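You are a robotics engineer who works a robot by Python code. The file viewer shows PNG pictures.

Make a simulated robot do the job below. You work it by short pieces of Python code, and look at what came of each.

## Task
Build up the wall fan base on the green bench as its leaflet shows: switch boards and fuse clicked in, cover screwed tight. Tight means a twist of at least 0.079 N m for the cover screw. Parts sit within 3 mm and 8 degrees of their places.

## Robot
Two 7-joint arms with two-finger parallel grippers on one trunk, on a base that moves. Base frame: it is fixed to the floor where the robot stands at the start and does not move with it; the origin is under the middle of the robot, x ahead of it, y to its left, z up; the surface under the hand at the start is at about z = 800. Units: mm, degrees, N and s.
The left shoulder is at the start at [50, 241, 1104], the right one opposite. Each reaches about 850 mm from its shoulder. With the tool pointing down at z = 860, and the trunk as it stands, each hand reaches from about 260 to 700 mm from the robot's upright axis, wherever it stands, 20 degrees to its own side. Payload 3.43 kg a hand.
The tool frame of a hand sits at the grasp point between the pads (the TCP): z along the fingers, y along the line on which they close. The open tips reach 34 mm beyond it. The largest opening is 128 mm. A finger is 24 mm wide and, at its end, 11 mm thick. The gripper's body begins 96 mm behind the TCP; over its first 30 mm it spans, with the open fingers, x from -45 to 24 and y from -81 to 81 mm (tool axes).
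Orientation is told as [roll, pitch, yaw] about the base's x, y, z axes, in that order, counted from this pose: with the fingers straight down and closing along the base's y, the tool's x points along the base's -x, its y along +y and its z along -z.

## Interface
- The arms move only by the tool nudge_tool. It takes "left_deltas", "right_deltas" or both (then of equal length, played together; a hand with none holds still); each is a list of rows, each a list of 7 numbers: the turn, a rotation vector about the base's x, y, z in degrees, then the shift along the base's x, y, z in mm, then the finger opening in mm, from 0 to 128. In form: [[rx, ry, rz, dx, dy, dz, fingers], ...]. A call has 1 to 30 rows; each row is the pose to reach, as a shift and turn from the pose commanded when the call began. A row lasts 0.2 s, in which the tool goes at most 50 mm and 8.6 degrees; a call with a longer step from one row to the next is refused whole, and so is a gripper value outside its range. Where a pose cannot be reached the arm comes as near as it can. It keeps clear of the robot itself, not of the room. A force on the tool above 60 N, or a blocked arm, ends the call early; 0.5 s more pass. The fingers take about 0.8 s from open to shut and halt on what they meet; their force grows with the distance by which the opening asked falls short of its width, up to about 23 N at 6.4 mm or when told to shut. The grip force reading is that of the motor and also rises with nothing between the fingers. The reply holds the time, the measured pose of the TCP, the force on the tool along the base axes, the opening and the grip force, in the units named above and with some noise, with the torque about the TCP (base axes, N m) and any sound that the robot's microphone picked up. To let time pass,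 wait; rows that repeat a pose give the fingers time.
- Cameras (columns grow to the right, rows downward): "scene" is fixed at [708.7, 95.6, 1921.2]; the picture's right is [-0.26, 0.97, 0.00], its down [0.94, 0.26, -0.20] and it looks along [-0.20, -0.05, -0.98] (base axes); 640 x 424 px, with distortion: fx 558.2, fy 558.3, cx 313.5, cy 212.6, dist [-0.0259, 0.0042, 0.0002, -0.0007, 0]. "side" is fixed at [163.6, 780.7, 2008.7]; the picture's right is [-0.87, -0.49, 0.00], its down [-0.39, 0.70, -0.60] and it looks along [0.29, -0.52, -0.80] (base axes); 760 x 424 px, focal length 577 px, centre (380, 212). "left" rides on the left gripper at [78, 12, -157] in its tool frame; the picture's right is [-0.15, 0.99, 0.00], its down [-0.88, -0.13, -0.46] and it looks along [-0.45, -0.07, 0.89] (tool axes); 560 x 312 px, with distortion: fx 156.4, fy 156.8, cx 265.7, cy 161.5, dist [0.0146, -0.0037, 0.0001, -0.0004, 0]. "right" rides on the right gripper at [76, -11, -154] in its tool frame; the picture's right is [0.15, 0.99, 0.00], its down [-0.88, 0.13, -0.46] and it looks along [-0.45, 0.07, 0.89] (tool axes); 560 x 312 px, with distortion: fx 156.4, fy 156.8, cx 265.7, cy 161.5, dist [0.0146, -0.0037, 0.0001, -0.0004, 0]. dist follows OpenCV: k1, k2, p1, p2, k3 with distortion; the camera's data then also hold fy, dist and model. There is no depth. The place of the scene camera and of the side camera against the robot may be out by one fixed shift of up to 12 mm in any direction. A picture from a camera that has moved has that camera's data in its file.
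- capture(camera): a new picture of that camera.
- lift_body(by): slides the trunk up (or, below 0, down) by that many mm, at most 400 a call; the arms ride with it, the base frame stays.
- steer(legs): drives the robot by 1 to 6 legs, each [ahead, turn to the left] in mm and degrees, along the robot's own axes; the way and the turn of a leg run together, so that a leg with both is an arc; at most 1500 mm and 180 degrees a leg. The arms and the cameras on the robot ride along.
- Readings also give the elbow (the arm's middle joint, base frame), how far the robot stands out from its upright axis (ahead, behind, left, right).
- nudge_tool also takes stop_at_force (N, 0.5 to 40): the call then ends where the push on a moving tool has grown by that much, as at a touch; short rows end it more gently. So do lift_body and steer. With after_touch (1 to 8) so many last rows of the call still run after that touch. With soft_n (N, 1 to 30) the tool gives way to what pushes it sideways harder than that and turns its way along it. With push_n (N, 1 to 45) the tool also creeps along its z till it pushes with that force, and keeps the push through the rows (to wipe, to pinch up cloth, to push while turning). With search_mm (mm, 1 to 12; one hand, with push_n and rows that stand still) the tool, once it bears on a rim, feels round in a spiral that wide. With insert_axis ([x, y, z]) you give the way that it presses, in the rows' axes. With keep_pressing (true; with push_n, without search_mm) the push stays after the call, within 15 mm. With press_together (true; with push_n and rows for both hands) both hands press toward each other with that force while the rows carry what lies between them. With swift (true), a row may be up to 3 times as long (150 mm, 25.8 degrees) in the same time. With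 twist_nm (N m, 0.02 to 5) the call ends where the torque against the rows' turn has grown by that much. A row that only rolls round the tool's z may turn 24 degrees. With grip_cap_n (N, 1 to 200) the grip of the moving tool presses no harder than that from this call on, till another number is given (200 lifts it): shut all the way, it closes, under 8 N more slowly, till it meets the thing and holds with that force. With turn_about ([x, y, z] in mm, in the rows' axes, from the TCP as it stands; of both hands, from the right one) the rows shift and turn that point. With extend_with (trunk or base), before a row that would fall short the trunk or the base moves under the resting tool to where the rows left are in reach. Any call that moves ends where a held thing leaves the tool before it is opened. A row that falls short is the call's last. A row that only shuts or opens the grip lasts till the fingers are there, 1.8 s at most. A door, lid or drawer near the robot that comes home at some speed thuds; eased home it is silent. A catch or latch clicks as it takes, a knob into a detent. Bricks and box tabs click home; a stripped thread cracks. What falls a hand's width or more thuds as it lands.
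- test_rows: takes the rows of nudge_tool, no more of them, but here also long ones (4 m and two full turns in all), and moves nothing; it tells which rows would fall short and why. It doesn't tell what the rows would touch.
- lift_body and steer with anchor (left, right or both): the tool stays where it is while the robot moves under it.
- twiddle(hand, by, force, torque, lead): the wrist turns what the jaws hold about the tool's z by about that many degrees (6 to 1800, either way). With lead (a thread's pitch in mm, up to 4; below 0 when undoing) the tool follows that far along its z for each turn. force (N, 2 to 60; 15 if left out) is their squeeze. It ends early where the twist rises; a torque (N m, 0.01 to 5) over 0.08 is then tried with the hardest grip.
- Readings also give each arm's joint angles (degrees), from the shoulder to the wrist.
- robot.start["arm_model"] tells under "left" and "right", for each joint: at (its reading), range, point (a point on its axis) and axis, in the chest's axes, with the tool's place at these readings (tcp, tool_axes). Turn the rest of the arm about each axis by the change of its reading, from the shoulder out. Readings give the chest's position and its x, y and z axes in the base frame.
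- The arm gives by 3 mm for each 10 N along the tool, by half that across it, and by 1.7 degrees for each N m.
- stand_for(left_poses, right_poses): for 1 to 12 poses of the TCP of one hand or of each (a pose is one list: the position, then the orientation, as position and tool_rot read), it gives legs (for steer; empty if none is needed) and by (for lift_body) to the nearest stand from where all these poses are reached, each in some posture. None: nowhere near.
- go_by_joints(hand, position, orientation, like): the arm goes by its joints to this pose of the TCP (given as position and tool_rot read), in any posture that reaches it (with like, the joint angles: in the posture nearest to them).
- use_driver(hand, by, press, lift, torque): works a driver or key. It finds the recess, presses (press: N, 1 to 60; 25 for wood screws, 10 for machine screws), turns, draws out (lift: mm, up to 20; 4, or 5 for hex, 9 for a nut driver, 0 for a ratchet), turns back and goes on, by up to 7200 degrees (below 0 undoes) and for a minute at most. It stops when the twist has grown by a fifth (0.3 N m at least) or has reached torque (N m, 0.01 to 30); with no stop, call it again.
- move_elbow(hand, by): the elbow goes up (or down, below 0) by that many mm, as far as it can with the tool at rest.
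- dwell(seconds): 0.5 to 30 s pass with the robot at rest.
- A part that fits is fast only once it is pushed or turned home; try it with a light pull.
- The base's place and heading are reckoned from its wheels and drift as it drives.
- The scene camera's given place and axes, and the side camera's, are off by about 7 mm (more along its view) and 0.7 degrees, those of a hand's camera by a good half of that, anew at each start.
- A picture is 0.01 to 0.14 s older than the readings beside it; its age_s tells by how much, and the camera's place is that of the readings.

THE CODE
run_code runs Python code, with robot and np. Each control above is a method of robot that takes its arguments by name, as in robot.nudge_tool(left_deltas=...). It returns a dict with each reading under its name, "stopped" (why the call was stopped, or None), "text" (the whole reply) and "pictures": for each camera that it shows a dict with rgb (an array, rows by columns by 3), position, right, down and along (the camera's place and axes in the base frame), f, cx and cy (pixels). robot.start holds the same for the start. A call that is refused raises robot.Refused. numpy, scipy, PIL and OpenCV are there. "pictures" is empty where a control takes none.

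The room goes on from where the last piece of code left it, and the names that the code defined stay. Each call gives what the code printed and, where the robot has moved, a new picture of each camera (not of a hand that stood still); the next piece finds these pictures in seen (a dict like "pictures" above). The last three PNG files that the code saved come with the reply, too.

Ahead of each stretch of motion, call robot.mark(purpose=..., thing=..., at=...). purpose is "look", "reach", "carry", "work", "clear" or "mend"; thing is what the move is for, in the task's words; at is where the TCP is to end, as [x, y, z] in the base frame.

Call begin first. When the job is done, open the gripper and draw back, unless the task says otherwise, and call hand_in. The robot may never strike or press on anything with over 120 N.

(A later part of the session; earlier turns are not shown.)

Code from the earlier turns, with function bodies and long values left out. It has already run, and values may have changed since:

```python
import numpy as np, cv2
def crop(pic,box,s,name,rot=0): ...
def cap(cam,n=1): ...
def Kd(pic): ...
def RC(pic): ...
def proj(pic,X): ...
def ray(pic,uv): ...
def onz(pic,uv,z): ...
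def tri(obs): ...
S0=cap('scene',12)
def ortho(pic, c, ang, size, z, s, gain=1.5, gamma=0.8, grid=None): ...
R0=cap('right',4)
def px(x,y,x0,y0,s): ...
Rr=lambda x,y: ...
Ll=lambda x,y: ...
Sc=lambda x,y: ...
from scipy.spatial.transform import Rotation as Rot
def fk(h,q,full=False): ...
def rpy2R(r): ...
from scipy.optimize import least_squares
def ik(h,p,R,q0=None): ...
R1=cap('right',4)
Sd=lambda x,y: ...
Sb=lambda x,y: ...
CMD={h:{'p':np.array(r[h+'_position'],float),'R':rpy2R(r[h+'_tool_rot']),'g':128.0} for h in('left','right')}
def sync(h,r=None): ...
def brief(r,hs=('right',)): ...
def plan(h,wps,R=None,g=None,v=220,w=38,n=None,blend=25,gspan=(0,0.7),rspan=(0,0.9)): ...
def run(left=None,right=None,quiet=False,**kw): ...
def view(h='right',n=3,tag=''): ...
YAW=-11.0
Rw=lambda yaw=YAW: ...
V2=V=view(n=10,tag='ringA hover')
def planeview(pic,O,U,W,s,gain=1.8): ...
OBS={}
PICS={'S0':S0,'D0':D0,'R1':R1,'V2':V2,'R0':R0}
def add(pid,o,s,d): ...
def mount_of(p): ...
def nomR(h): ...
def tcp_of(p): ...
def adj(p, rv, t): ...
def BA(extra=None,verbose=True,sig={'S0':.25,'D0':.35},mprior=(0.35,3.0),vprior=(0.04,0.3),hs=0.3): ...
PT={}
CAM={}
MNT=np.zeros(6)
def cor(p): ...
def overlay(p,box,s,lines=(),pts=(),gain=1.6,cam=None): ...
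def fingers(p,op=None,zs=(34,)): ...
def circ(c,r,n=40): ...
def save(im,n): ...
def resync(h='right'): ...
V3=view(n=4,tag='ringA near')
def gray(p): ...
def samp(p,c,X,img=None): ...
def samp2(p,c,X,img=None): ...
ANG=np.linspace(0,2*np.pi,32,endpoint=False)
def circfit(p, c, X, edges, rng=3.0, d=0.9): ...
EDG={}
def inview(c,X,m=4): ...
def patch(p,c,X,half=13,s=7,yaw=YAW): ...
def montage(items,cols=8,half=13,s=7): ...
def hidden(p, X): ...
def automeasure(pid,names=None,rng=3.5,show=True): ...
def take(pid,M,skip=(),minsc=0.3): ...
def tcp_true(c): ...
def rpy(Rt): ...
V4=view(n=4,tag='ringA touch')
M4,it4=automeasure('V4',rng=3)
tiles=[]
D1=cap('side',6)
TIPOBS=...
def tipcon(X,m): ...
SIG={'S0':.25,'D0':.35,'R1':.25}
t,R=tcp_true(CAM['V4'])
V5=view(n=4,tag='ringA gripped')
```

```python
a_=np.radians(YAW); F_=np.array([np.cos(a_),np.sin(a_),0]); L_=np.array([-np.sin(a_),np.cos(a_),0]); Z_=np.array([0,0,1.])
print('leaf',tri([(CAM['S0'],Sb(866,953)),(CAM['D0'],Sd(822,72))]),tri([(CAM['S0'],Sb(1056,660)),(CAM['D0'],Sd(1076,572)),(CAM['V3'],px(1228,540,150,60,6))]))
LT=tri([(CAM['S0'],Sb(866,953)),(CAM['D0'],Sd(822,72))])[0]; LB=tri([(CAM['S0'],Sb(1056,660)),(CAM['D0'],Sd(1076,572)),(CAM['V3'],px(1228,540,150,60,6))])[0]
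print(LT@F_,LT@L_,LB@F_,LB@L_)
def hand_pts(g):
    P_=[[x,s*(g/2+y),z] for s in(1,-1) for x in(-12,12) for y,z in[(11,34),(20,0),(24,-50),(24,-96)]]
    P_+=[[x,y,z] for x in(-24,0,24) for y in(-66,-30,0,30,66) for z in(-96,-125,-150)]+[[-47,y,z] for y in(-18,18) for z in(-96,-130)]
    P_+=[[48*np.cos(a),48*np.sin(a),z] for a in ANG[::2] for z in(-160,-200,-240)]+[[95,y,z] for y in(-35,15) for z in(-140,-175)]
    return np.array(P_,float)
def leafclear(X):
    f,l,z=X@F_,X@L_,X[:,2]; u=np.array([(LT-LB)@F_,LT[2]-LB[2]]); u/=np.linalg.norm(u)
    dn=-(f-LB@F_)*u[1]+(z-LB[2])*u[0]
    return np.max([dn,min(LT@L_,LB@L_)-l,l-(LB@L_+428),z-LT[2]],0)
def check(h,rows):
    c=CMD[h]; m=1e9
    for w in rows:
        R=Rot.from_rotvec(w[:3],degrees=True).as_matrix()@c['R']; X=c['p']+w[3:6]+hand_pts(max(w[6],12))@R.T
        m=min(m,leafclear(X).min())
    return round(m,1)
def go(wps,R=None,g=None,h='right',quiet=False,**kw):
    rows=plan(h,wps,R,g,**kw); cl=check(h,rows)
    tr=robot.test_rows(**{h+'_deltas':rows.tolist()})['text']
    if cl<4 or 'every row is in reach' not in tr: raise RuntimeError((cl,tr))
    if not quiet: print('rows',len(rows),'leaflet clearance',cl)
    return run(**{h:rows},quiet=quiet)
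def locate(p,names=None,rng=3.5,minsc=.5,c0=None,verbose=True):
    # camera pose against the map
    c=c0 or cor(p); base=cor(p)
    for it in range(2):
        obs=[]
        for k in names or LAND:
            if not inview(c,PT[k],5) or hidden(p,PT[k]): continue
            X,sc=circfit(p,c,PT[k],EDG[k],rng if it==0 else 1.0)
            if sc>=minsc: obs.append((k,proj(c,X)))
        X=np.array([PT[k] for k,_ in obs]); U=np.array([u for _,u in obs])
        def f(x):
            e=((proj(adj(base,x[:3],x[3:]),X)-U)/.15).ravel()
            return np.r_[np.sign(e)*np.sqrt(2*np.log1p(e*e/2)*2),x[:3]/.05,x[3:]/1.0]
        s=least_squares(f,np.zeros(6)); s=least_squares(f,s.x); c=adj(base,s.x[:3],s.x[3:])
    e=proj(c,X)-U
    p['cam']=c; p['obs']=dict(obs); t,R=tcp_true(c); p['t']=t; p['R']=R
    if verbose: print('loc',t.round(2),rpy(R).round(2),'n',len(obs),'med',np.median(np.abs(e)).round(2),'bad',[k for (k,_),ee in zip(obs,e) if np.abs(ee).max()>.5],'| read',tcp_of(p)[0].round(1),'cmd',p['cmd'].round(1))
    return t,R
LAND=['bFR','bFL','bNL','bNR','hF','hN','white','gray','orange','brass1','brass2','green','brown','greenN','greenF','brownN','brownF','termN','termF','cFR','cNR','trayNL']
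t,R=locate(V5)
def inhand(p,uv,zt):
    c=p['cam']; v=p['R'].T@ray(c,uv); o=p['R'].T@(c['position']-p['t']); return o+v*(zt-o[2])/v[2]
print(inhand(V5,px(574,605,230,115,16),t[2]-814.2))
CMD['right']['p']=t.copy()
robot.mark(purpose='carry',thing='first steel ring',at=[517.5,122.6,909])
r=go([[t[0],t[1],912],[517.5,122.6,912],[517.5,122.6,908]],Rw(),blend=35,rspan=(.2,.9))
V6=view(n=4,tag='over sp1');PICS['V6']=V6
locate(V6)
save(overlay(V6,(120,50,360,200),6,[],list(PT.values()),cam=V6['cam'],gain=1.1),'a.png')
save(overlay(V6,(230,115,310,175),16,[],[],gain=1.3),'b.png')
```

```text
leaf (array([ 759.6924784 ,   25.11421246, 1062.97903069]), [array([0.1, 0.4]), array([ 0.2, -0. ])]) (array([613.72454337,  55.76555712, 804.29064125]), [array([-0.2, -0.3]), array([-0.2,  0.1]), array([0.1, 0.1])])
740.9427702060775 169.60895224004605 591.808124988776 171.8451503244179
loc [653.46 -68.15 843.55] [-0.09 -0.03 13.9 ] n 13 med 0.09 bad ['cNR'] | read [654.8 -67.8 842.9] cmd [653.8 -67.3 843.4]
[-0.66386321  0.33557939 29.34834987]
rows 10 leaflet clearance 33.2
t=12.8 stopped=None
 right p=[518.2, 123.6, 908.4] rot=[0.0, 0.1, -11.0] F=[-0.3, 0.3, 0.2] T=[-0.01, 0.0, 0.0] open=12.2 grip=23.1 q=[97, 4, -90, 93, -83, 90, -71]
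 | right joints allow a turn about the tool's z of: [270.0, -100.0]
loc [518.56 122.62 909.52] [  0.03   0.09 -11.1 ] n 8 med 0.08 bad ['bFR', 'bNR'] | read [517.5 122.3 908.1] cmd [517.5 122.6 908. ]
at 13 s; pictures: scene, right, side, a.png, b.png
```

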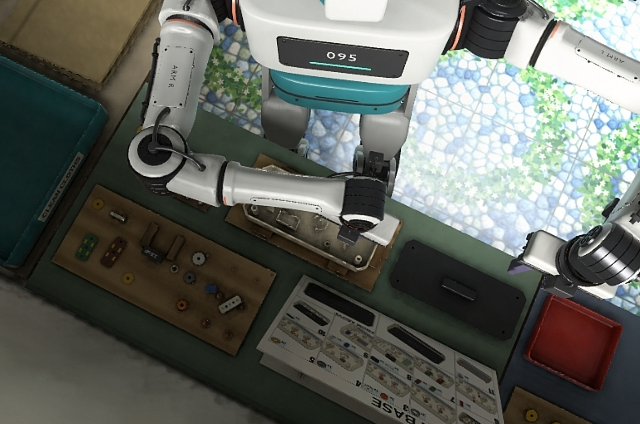

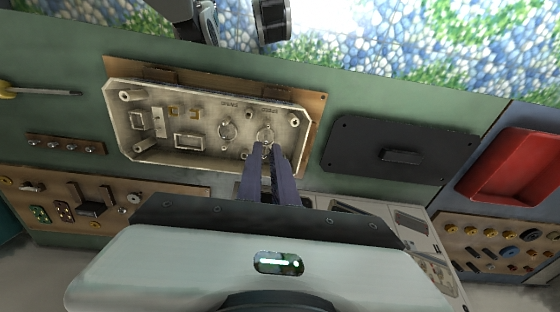

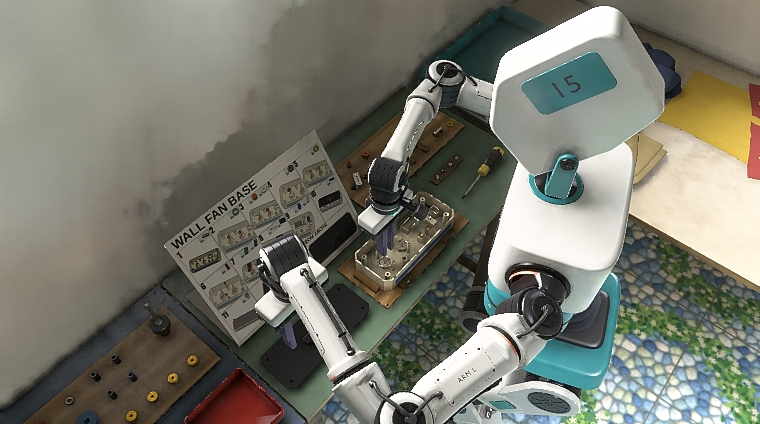

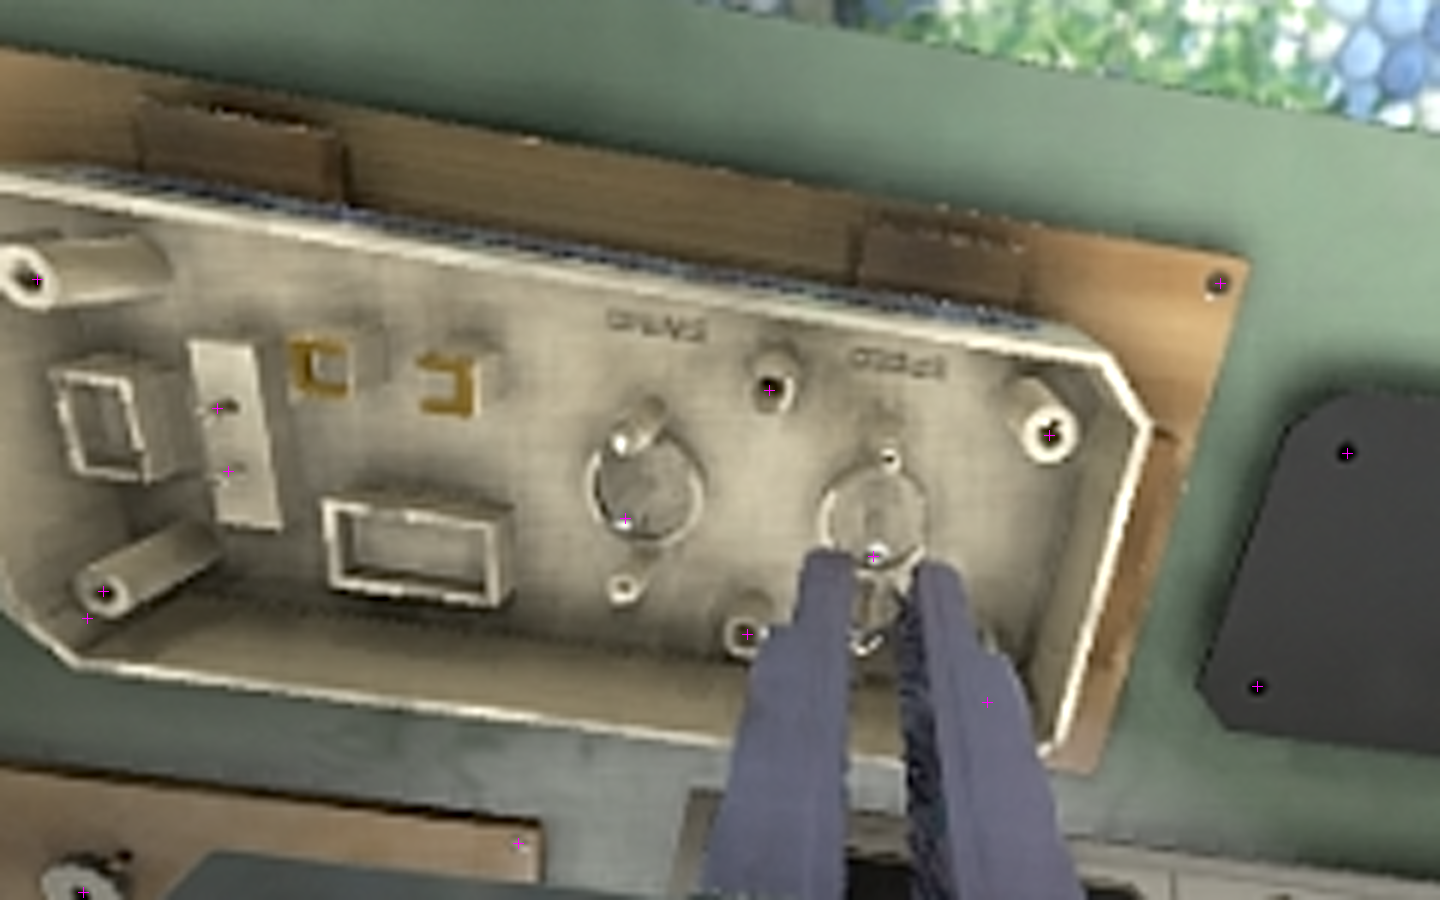

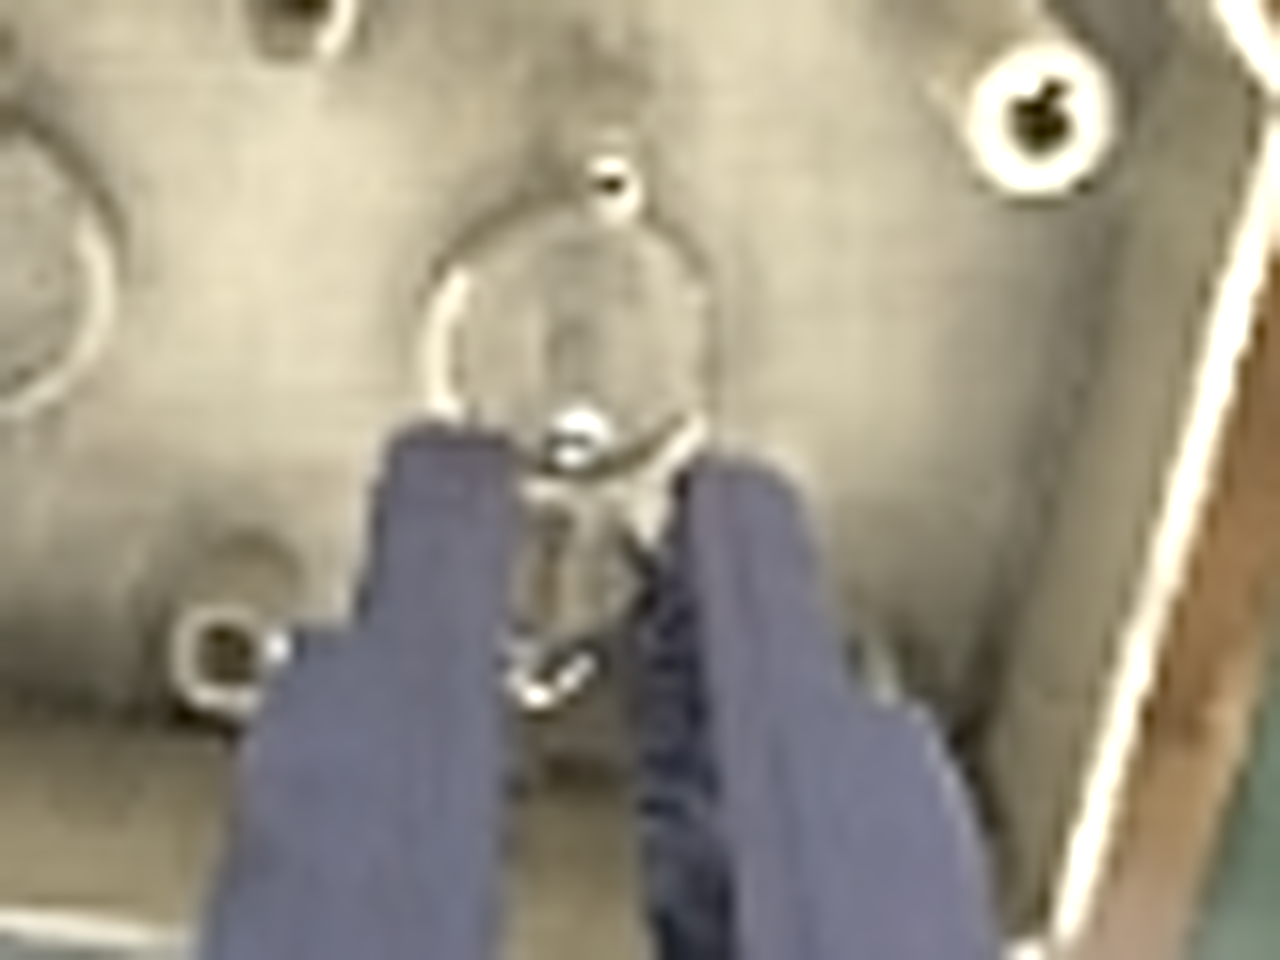

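```python
V6b=view(n=10);V6['rgbf']=(V6['rgbf']*4+V6b['rgbf']*10)/14; V6.pop('gr',None)
save(overlay(V3,(400,0,540,160),9,[],list(PT.values()),cam=CAM['V3'],gain=1.1),'a.png')
save(overlay(V4,(290,0,430,100),11,[],list(PT.values()),cam=CAM['V4'],gain=1.1),'b.png')
save(overlay(V6,(115,80,285,170),9,[],[],gain=1.0),'c.png')
```

```text
at 13 s; pictures: a.png, b.png, c.png
```

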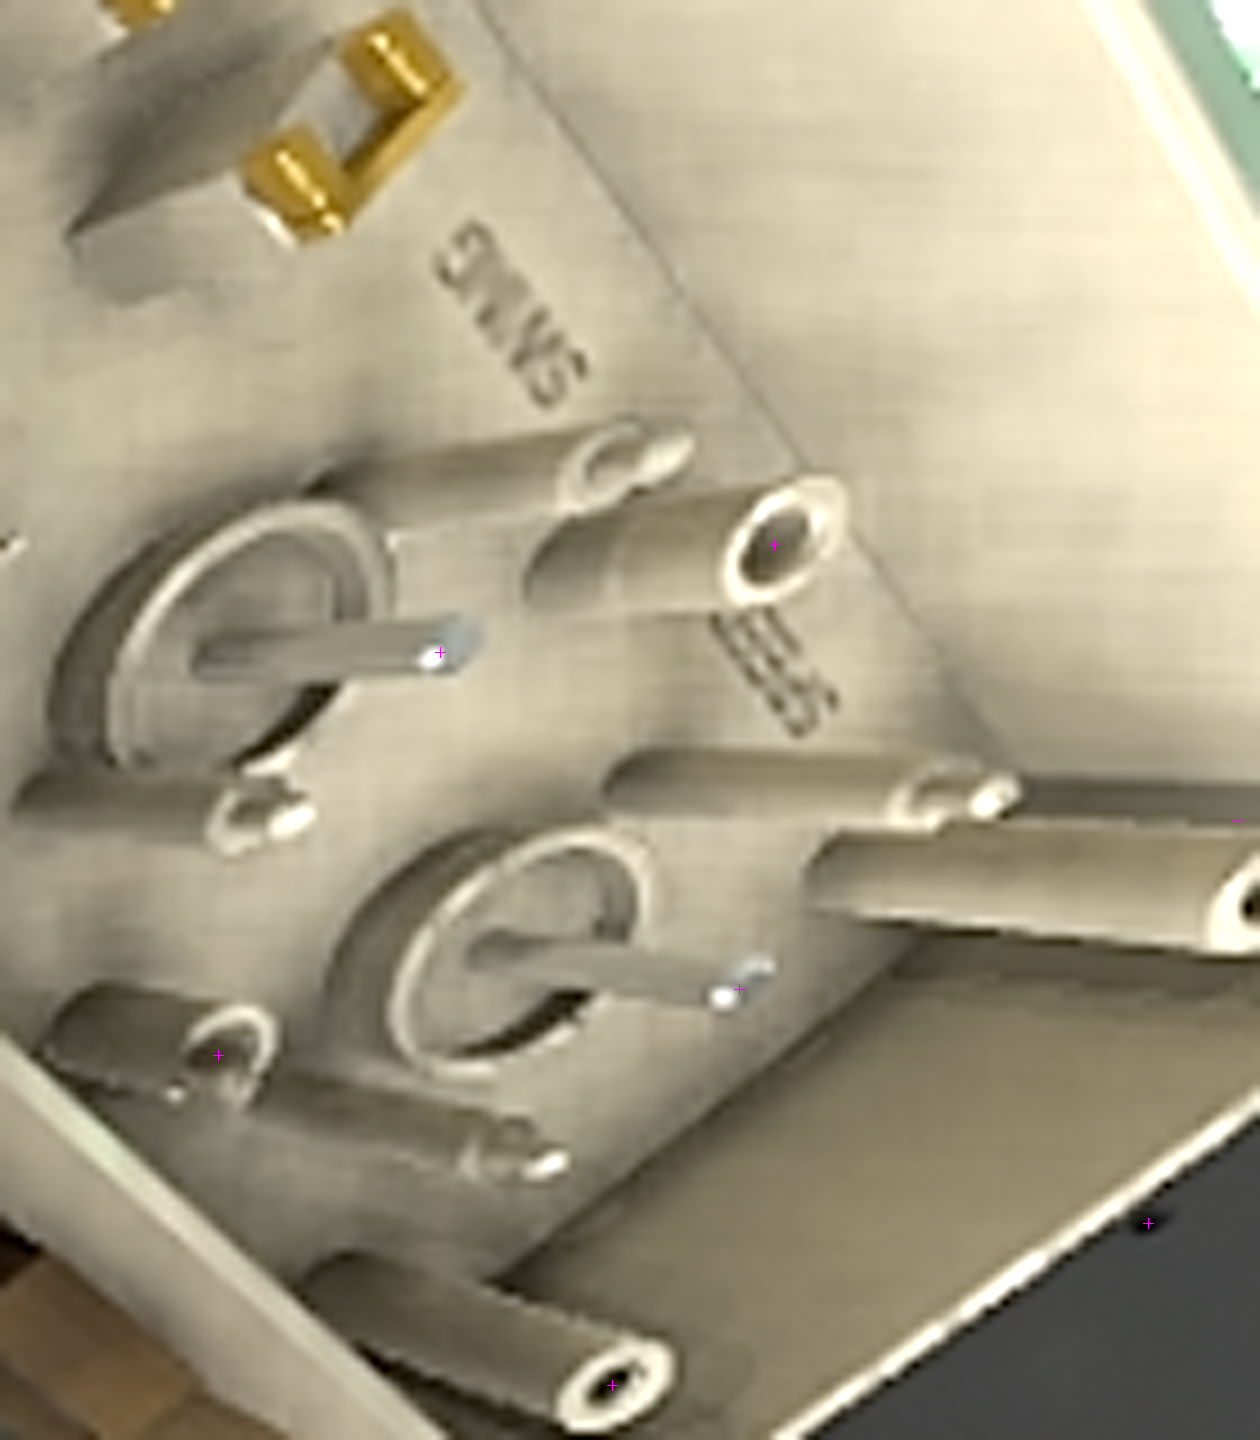

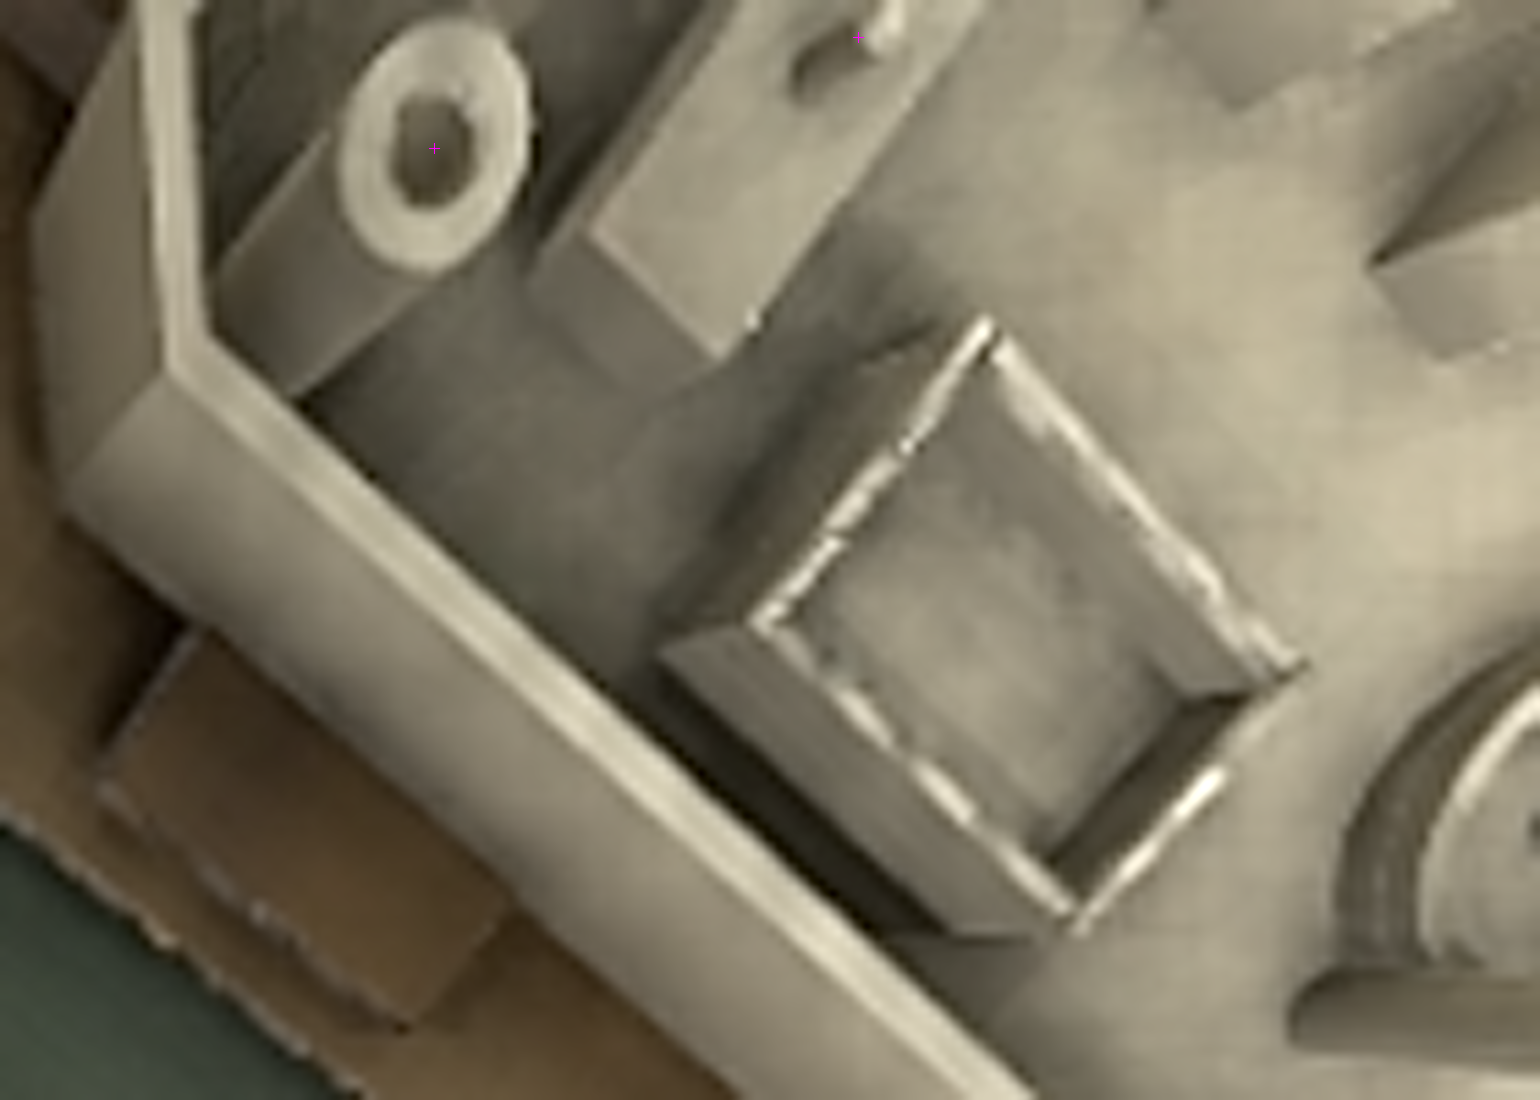

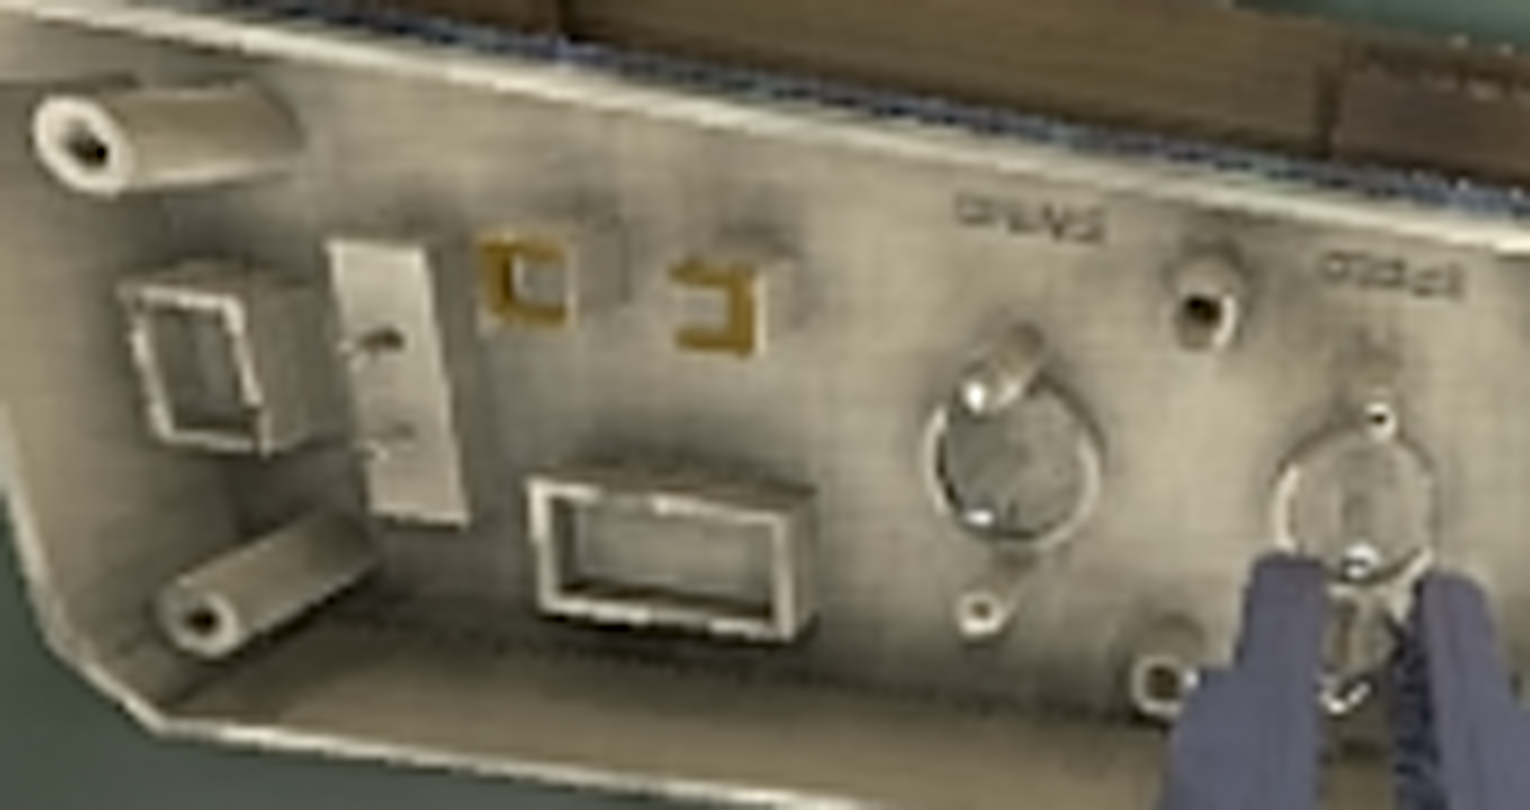

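```python
add('V3',(400,0),9,dict(sp2=(455,645),sp1=(750,983),cup2=(249,643),cup1=(520,953),p2N=(675,450),p2F=(298,815),p1N=(1000,795),p1F=(552,1160),s2N=(615,467),s2F=(252,815),s1N=(940,795),clipLN=(465,82),clipLF=(325,240)))
add('V6',(115,80),9,dict(cup2=(1012,464),cup1=(1356,511),sp2=(981,518),sp1=(1358,562),p2N=(976,396),p2F=(976,618),p1N=(1379,420),s2F=(981,611),s2N=(984,388),s1N=(1378,412),capNR=(527,477),capNL=(796,512),capFL=(798,640),capFR=(540,615),bluNR=(120,283),bluNL=(240,293),bluFL=(272,453),bluFR=(156,440),padNR=(329,241),padNL=(423,247),padFL=(468,523),padFR=(370,514),pinN=(352,347),pinF=(372,450),clipRN=(477,232),clipRF=(486,325),clipLN=(755,263),clipLF=(756,356)))
add('V6',(120,50),6,dict(jigNL=(1217,284)))
add('V4',(290,0),11,dict(capNR=(985,315),capNL=(1308,665),capFL=(1078,935),capFR=(748,625),padFR=(590,232),padFL=(718,360),pinF=(885,15)))
add('V2',(220,0),6,dict(capNR=(492,203),capNL=(675,240),capFL=(648,362),capFR=(462,338),padFR=(352,250),padFL=(412,260),p1F=(1125,372)))
for k in('pinN','pinF'): OBS[k].pop('S0',None)
for k in('sp1','sp2'): OBS[k].pop('V2',None)
OBS['hN'].pop('R1',None)
CAM['V6']=V6['cam'];CAM['V5']=V5['cam']
M6,it6=automeasure('V6',LAND+['cFL','cNL'],rng=3)
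take('V6',M6,minsc=.5)
for k,u in V5['obs'].items():
    if k!='cNR': OBS[k]['V5']=u
BA(extra=tipcon,vprior=(0.06,0.7),hs=.22,sig=SIG,mprior=(.35,6),verbose=False)
def fl(X): return np.array([X@F_,X@L_,X[2]])
for k in PT: print(k,PT[k].round(1),fl(PT[k]).round(1),len(OBS[k]))
save(montage(it6),'a.png')
```

```text
mount [  0.06   0.24  -0.22  -0.79  -1.69 -11.18] sd [0.11 0.13 0.16 0.56 0.59 0.86]
D0 [ 0.29  0.05 -0.44 -1.66 -1.82  2.14] rms 0.23 []
R1 [-0.   -0.04  0.03  0.15  0.22  0.29] rms 0.23 []
S0 [ -0.74   0.12  -0.19   4.27 -10.1   -5.51] rms 0.2 []
V2 [0.   0.02 0.03 0.75 0.23 0.45] rms 0.24 []
V3 [-0.01  0.   -0.05  0.12  0.07 -0.32] rms 0.11 []
V4 [ 0.01 -0.01 -0.02 -0.7  -0.26  0.05] rms 0.13 []
V5 [ 0.02 -0.01  0.04  0.1  -0.76 -0.8 ] rms 0.1 []
V6 [-0.01  0.05 -0.04  0.    0.52 -0.24] rms 0.25 [('capNL', [-1.0, -0.2])]
brass2 [ 586.7 -389.1  812.1] [ 650.2 -270.   812.1] 4
green [ 677.5 -381.4  812.2] [ 737.8 -245.1  812.2] 5
greenN [ 657.9 -377.9  812.1] [ 717.9 -245.4  812.1] 4
greenF [ 697.  -384.9  812.8] [ 757.6 -244.9  812.8] 3
brown [ 672.  -324.3  813. ] [ 721.5 -190.1  813. ] 8
brownN [ 648.2 -317.9  812.5] [ 697.  -188.3  812.5] 5
brownF [ 695.7 -331.1  813.1] [ 746.1 -192.3  813.1] 5
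brass1 [ 713.9 -280.6  811.1] [ 754.3 -139.2  811.1] 5
ringB [ 671.1 -195.7  814.2] [696.2 -64.  814.2] 6
white [ 638.8 -155.4  814.9] [656.7 -30.7 814.9] 7
gray [ 679.3 -161.2  817.3] [697.6 -28.6 817.3] 7
ringA [653.6 -67.7 814.3] [654.5  58.2 814.3] 6
trayNL [630.5  -6.  807.6] [620.1 114.4 807.6] 7
trayFR [ 718.1 -437.2  806.3] [ 788.4 -292.1  806.3] 2
termN [703.3 -62.3 821.1] [702.3  73.  821.1] 4
termF [714.3 -73.  821.4] [715.1  64.6 821.4] 3
jigFR [ 542.9 -123.8  800. ] [556.5 -17.9 800. ] 2
led2 [ 757.5 -103.3  826. ] [763.3  43.2 826. ] 3
led1 [768.1 -55.4 821.4] [764.5  92.2 821.4] 2
bFR [516.8 -72.  849.5] [521.1  27.9 849.5] 8
bFL [559.1 151.9 847.8] [519.9 255.8 847.8] 7
bNL [487.1 165.7 848.2] [446.5 255.6 848.2] 5
sp2 [504.8  60.1 845.3] [484.1 155.4 845.3] 3
sp1 [516.2 122.7 845.3] [483.3 218.9 845.3] 3
hF [543.7  85.6 831. ] [517.4 187.8 831. ] 4
hN [477.4  97.9 831.1] [450.  187.2 831.1] 5
pinN [476.5 -40.7 834.5] [475.5  51.  834.5] 3
pinF [492.9 -43.6 835.3] [492.1  51.3 835.3] 4
cFR [576.5 239.9 812.8] [520.1 345.5 812.8] 8
cNR [504.  254.2 812.6] [446.2 345.7 812.6] 6
s3 [ 516.7 -246.1  813.4] [ 554.1 -143.   813.4] 3
s2 [ 522.6 -216.   815.5] [ 554.2 -112.3  815.5] 3
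s1 [ 527.5 -187.9  813. ] [553.7 -83.8 813. ] 3
orange [ 735.2 -158.   822.5] [751.8 -14.8 822.5] 6
bNR [444.4 -58.1 850. ] [447.3  27.8 850. ] 3
s4 [ 511.1 -276.2  811. ] [ 554.4 -173.6  811. ] 2
jigNL [459.5 215.5 805.8] [409.9 299.2 805.8] 3
cup2 [503.2  59.9 819.9] [482.6 154.8 819.9] 2
cup1 [515.8 122.8 819.6] [482.9 218.9 819.6] 2
p2N [484.8  63.3 847.7] [463.8 154.6 847.7] 2
p2F [523.5  56.9 846.4] [503.  155.8 846.4] 2
p1N [491.9 127.4 846.7] [458.5 218.9 846.7] 2
p1F [540.9 114.9 849.2] [509.  216.  849.2] 2
s2N [485.3  63.6 842.5] [464.2 155.1 842.5] 2
s2F [524.   56.5 841.6] [503.6 155.4 841.6] 2
s1N [492.  127.4 841.7] [458.7 218.9 841.7] 2
clipLN [465.2  28.1 835.2] [451.3 116.3 835.2] 2
clipLF [479.8  25.  835.7] [466.2 116.1 835.7] 2
capNR [500.9 -22.5 829.2] [495.9  73.5 829.2] 3
capNL [508.6  20.6 827.4] [495.3 117.3 827.4] 3
capFL [532.4  17.1 827.8] [519.4 118.4 827.8] 3
capFR [525.5 -27.5 830.9] [521.1  73.2 830.9] 3
padFL [509.6 -38.9 824.6] [507.7  59.1 824.6] 3
padFR [507.5 -53.8 826.5] [508.5  44.  826.5] 3
at 13 s; pictures: a.png
```

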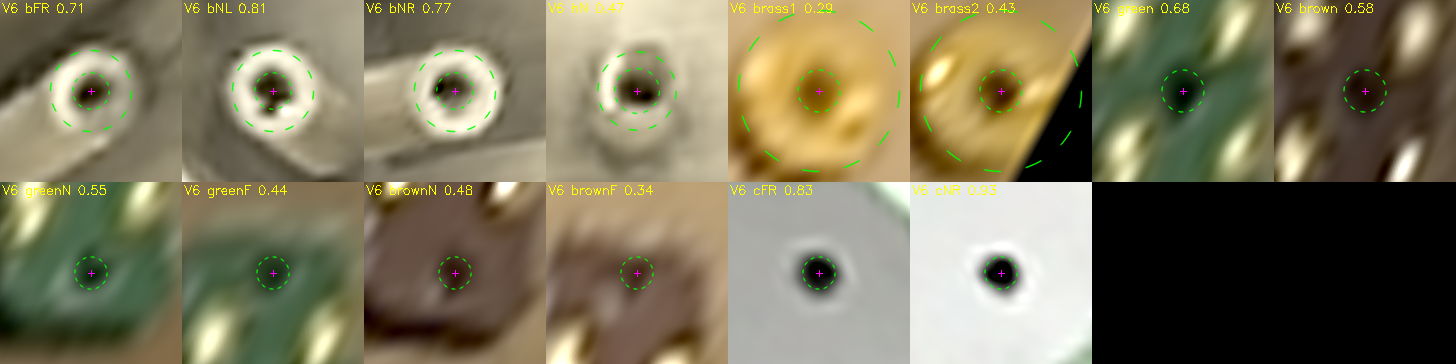

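```python
def cons(X,m):
    out=tipcon(X,m)
    for a,b in[('bFR','bFL'),('bNR','bNL'),('bFR','bNR'),('hF','hN'),('cFR','cNR'),('cup1','cup2'),('sp1','sp2'),('brownN','brownF'),('greenN','greenF'),('brownN','brown'),('green','greenN'),('brass1','brass2'),('ringA','ringB'),('termN','termF'),('capNR','capNL'),('capFR','capFL'),('capNR','capFR'),('padFL','padFR'),('s1','s2'),('s2','s3'),('s3','s4'),('led1','led2'),('trayNL','trayFR'),('jigNL','jigFR')]:
        if a in X and b in X: out.append((X[a][2]-X[b][2])/.15)
    for a,b in[('sp1','cup1'),('sp2','cup2')]: out+=list((X[a]-X[b])[:2]/.1)
    return out
BA(extra=cons,vprior=(0.06,0.7),hs=.22,sig=SIG,mprior=(.35,6),verbose=False)
for k in('bFR','bFL','bNL','bNR','sp1','sp2','cup1','hF','hN','ringB','white','gray','orange','brass1','brown','green','termN','led1','s1','capNR','padFL','cFR','jigNL'): print(k,fl(PT[k]).round(1),end='; ')
V6['cam']=CAM['V6']; t,R=V6['t'],V6['R']=tcp_true(CAM['V6']); print(t,rpy(R))
V5['cam']=CAM['V5']; V5['t'],V5['R']=tcp_true(CAM['V5']); off=inhand(V5,px(574,600,230,115,16),V5['t'][2]-PT['ringA'][2]); print(off)
off[1]=0
CMD['right']['p']=t.copy()
tgt=PT['sp1']-R@off; d=tgt-t; print(d)
def descend(dx,dy,dz,g,step=5,lat=2,tail=0,tstep=1.2):
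    n=int(np.ceil((abs(dz)-tail)/step)); zs=list(np.linspace(0,dz+tail,n+1)[1:]) if n>0 else []
    if tail: zs+=list(np.linspace(dz+tail,dz,int(np.ceil(tail/tstep))+1)[1:])
    return [[0,0,0,dx*min(1,(i+1)/lat),dy*min(1,(i+1)/lat),z,g] for i,z in enumerate(zs)]
robot.mark(purpose='carry',thing='first steel ring',at=[tgt[0],tgt[1],857])
r=run(right=descend(d[0],d[1],857-t[2],0),stop_at_force=3)
V7=view(n=4,tag='ring on sp1');locate(V7)
save(overlay(V7,(215,110,325,190),13,[],[PT['sp1']],gain=1.3,cam=V7['cam']),'a.png')
```

```text
mount [ -0.09   0.41  -0.07  -1.52  -2.22 -11.05] sd [0.09 0.09 0.14 0.42 0.54 0.86]
D0 [ 0.12 -0.04 -0.3   0.4  -6.13  3.22] rms 0.27 [('led2', [-0.4, 0.9])]
R1 [ 0.02 -0.06  0.02 -0.24 -0.17  0.33] rms 0.23 []
S0 [ -0.85   0.26  -0.17   1.83 -11.83  -5.32] rms 0.21 []
V2 [0.02 0.05 0.04 0.56 0.17 0.42] rms 0.24 []
V3 [-0.03 -0.01 -0.06  0.25  0.1  -0.26] rms 0.19 [('cup2', [-0.2, 1.3])]
V4 [ 0.01 -0.01 -0.02 -0.56 -0.11  0.11] rms 0.17 [('capFR', [-0.8, 0.2])]
V5 [ 0.01 -0.01  0.04  0.25 -0.64 -0.73] rms 0.1 []
V6 [-0.03  0.06 -0.02  0.16  0.73 -0.37] rms 0.36 [('sp2', [-0.2, -1.0]), ('capNL', [-1.8, 0.2]), ('padFR', [0.9, 0.1])]
bFR [521.   28.1 848.7]; bFL [520.2 255.8 848.7]; bNL [446.8 255.8 848.8]; bNR [447.3  27.9 848.8]; sp1 [483.3 219.3 845.3]; sp2 [483.7 155.7 845.2]; cup1 [483.3 219.3 820.3]; hF [517.6 187.9 831.5]; hN [450.2 187.5 831.5]; ringB [696.  -63.8 813.9]; white [656.7 -30.5 814.4]; gray [697.6 -28.4 816.8]; orange [751.8 -14.7 822.1]; brass1 [ 754.3 -139.   810.1]; brown [ 721.5 -190.2  811.6]; green [ 737.7 -245.1  810.7]; termN [702.3  73.1 821.2]; led1 [763.8  92.3 824. ]; s1 [553.7 -83.4 812.4]; capNR [495.9  73.9 828.7]; padFL [507.9  59.4 824.8]; cFR [520.5 345.8 813.9]; jigNL [410.4 299.6 806.7]; [518.07463366 122.59873272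 908.79833238] [  0.06448391   0.06061511 -11.13434881]
[-0.2553944   0.2991454  29.38684115]
[ -2.02722538   0.48898816 -34.07376962]
t=15.5 stopped=None
 right p=[517.0, 123.1, 855.5] rot=[0.0, 0.0, -11.0] F=[-0.3, -0.6, 2.9] T=[-0.02, -0.06, -0.01] open=12.2 grip=23.7 q=[92, 4, -94, 94, -88, 86, -71]
 | right joints allow a turn about the tool's z of: [240.0, -100.0]
loc [516.55 124.05 856.44] [ 1.000e-02 -6.000e-02 -1.114e+01] n 11 med 0.09 bad [] | read [516.8 124.1 855.6] cmd [516.  123.1 857. ]
at 16 s; pictures: scene, right, side, a.png
```

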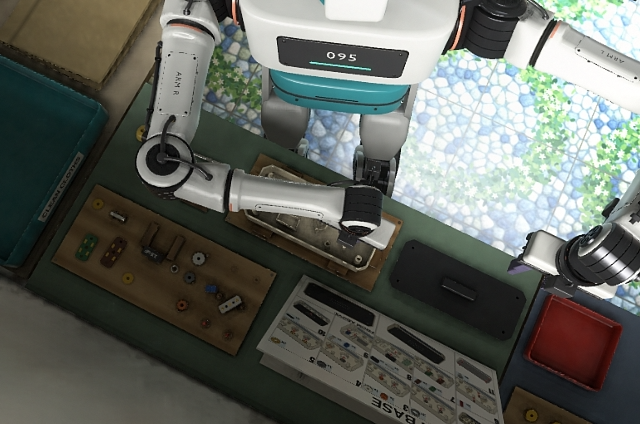

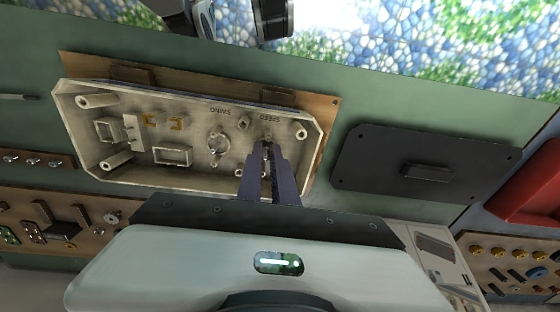

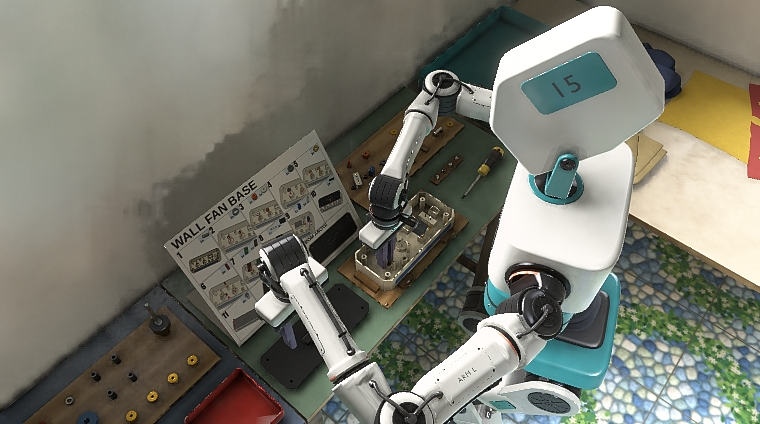

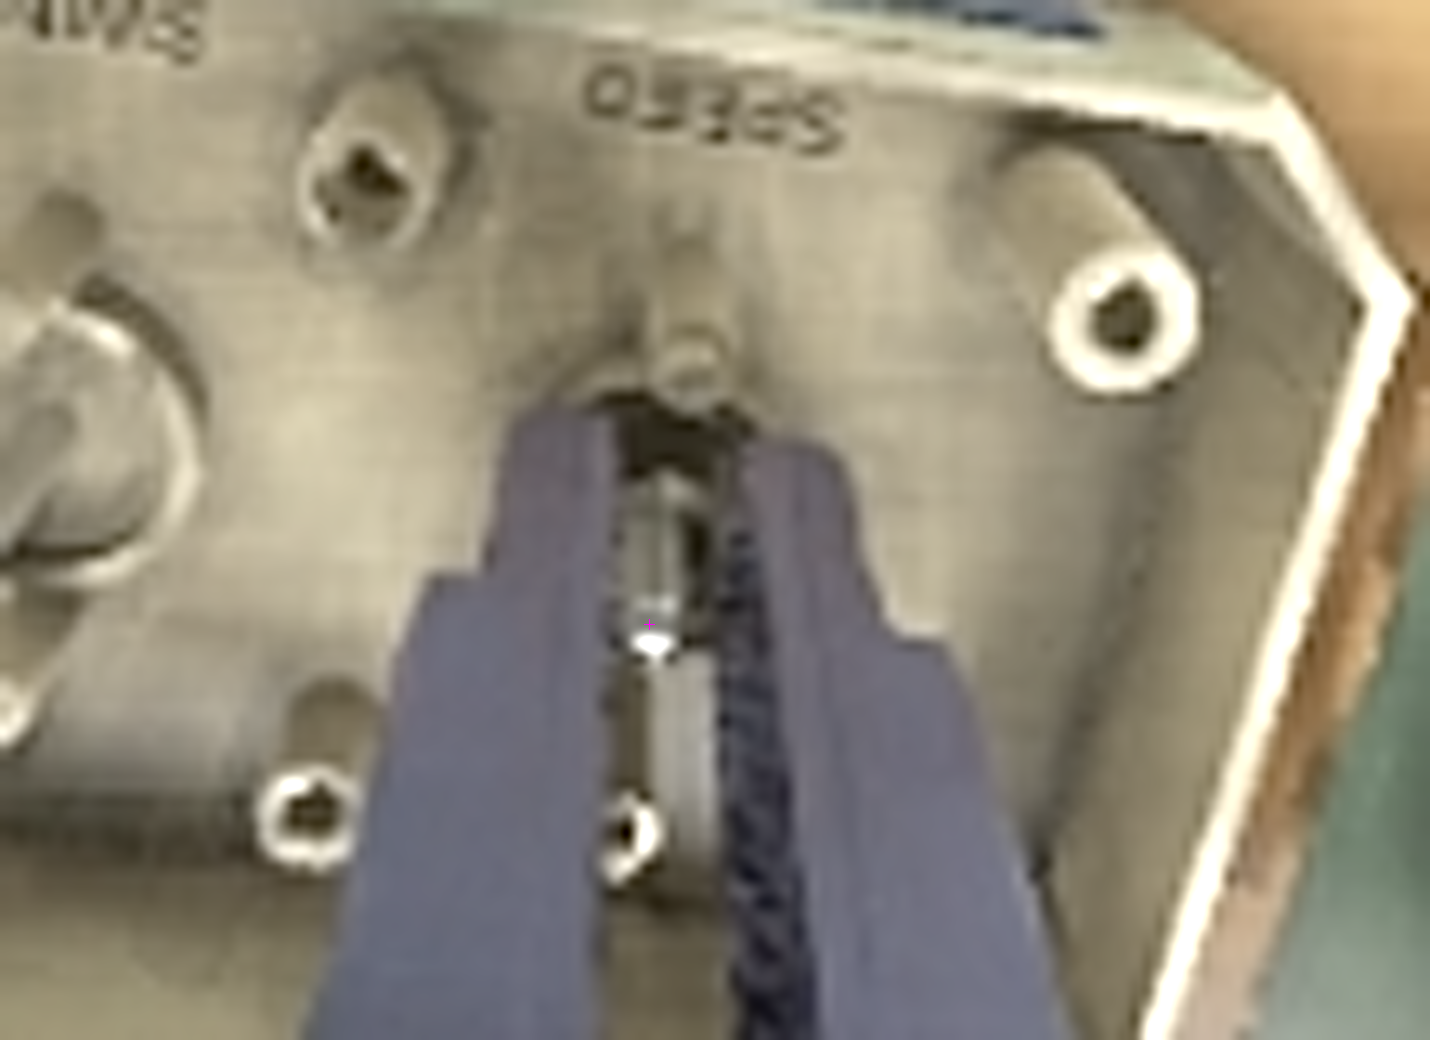

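```python
save(overlay(V4,(10,10,290,200),5.5,[],list(PT.values()),cam=CAM['V4'],gain=1.9),'a.png')
def orthog(p,c,cf,cl,size,z,s,gain=1.8,step=20):
    q=dict(c);q['rgbf']=p['rgbf']; C=cf*F_+cl*L_
    im=np.ascontiguousarray(ortho(q,C[:2],YAW,size,z,s,gain=gain)); H,W=im.shape[:2]
    for l in np.arange(-400,500,step):
        x=int(round(W/2-(l-cl)*s))
        if 0<=x<W:
            cv2.putText(im,str(l),(x-12,12),0,.42,(255,255,0),1)
            for f in np.arange(300,900,step):
                y=int(round(H/2-(f-cf)*s))
                if 0<=y<H: cv2.drawMarker(im,(x,y),(0,255,255),cv2.MARKER_CROSS,5,1); cv2.putText(im,str(f),(0,y+4),0,.42,(255,255,0),1)
    return im
save(orthog(V4,CAM['V4'],705,-50,(330,170),816,4.8),'b.png')
save(orthog(S0,CAM['S0'],705,-85,(420,190),816,3.8,gain=2.2),'c.png')
```

```text
at 16 s; pictures: a.png, b.png, c.png
```

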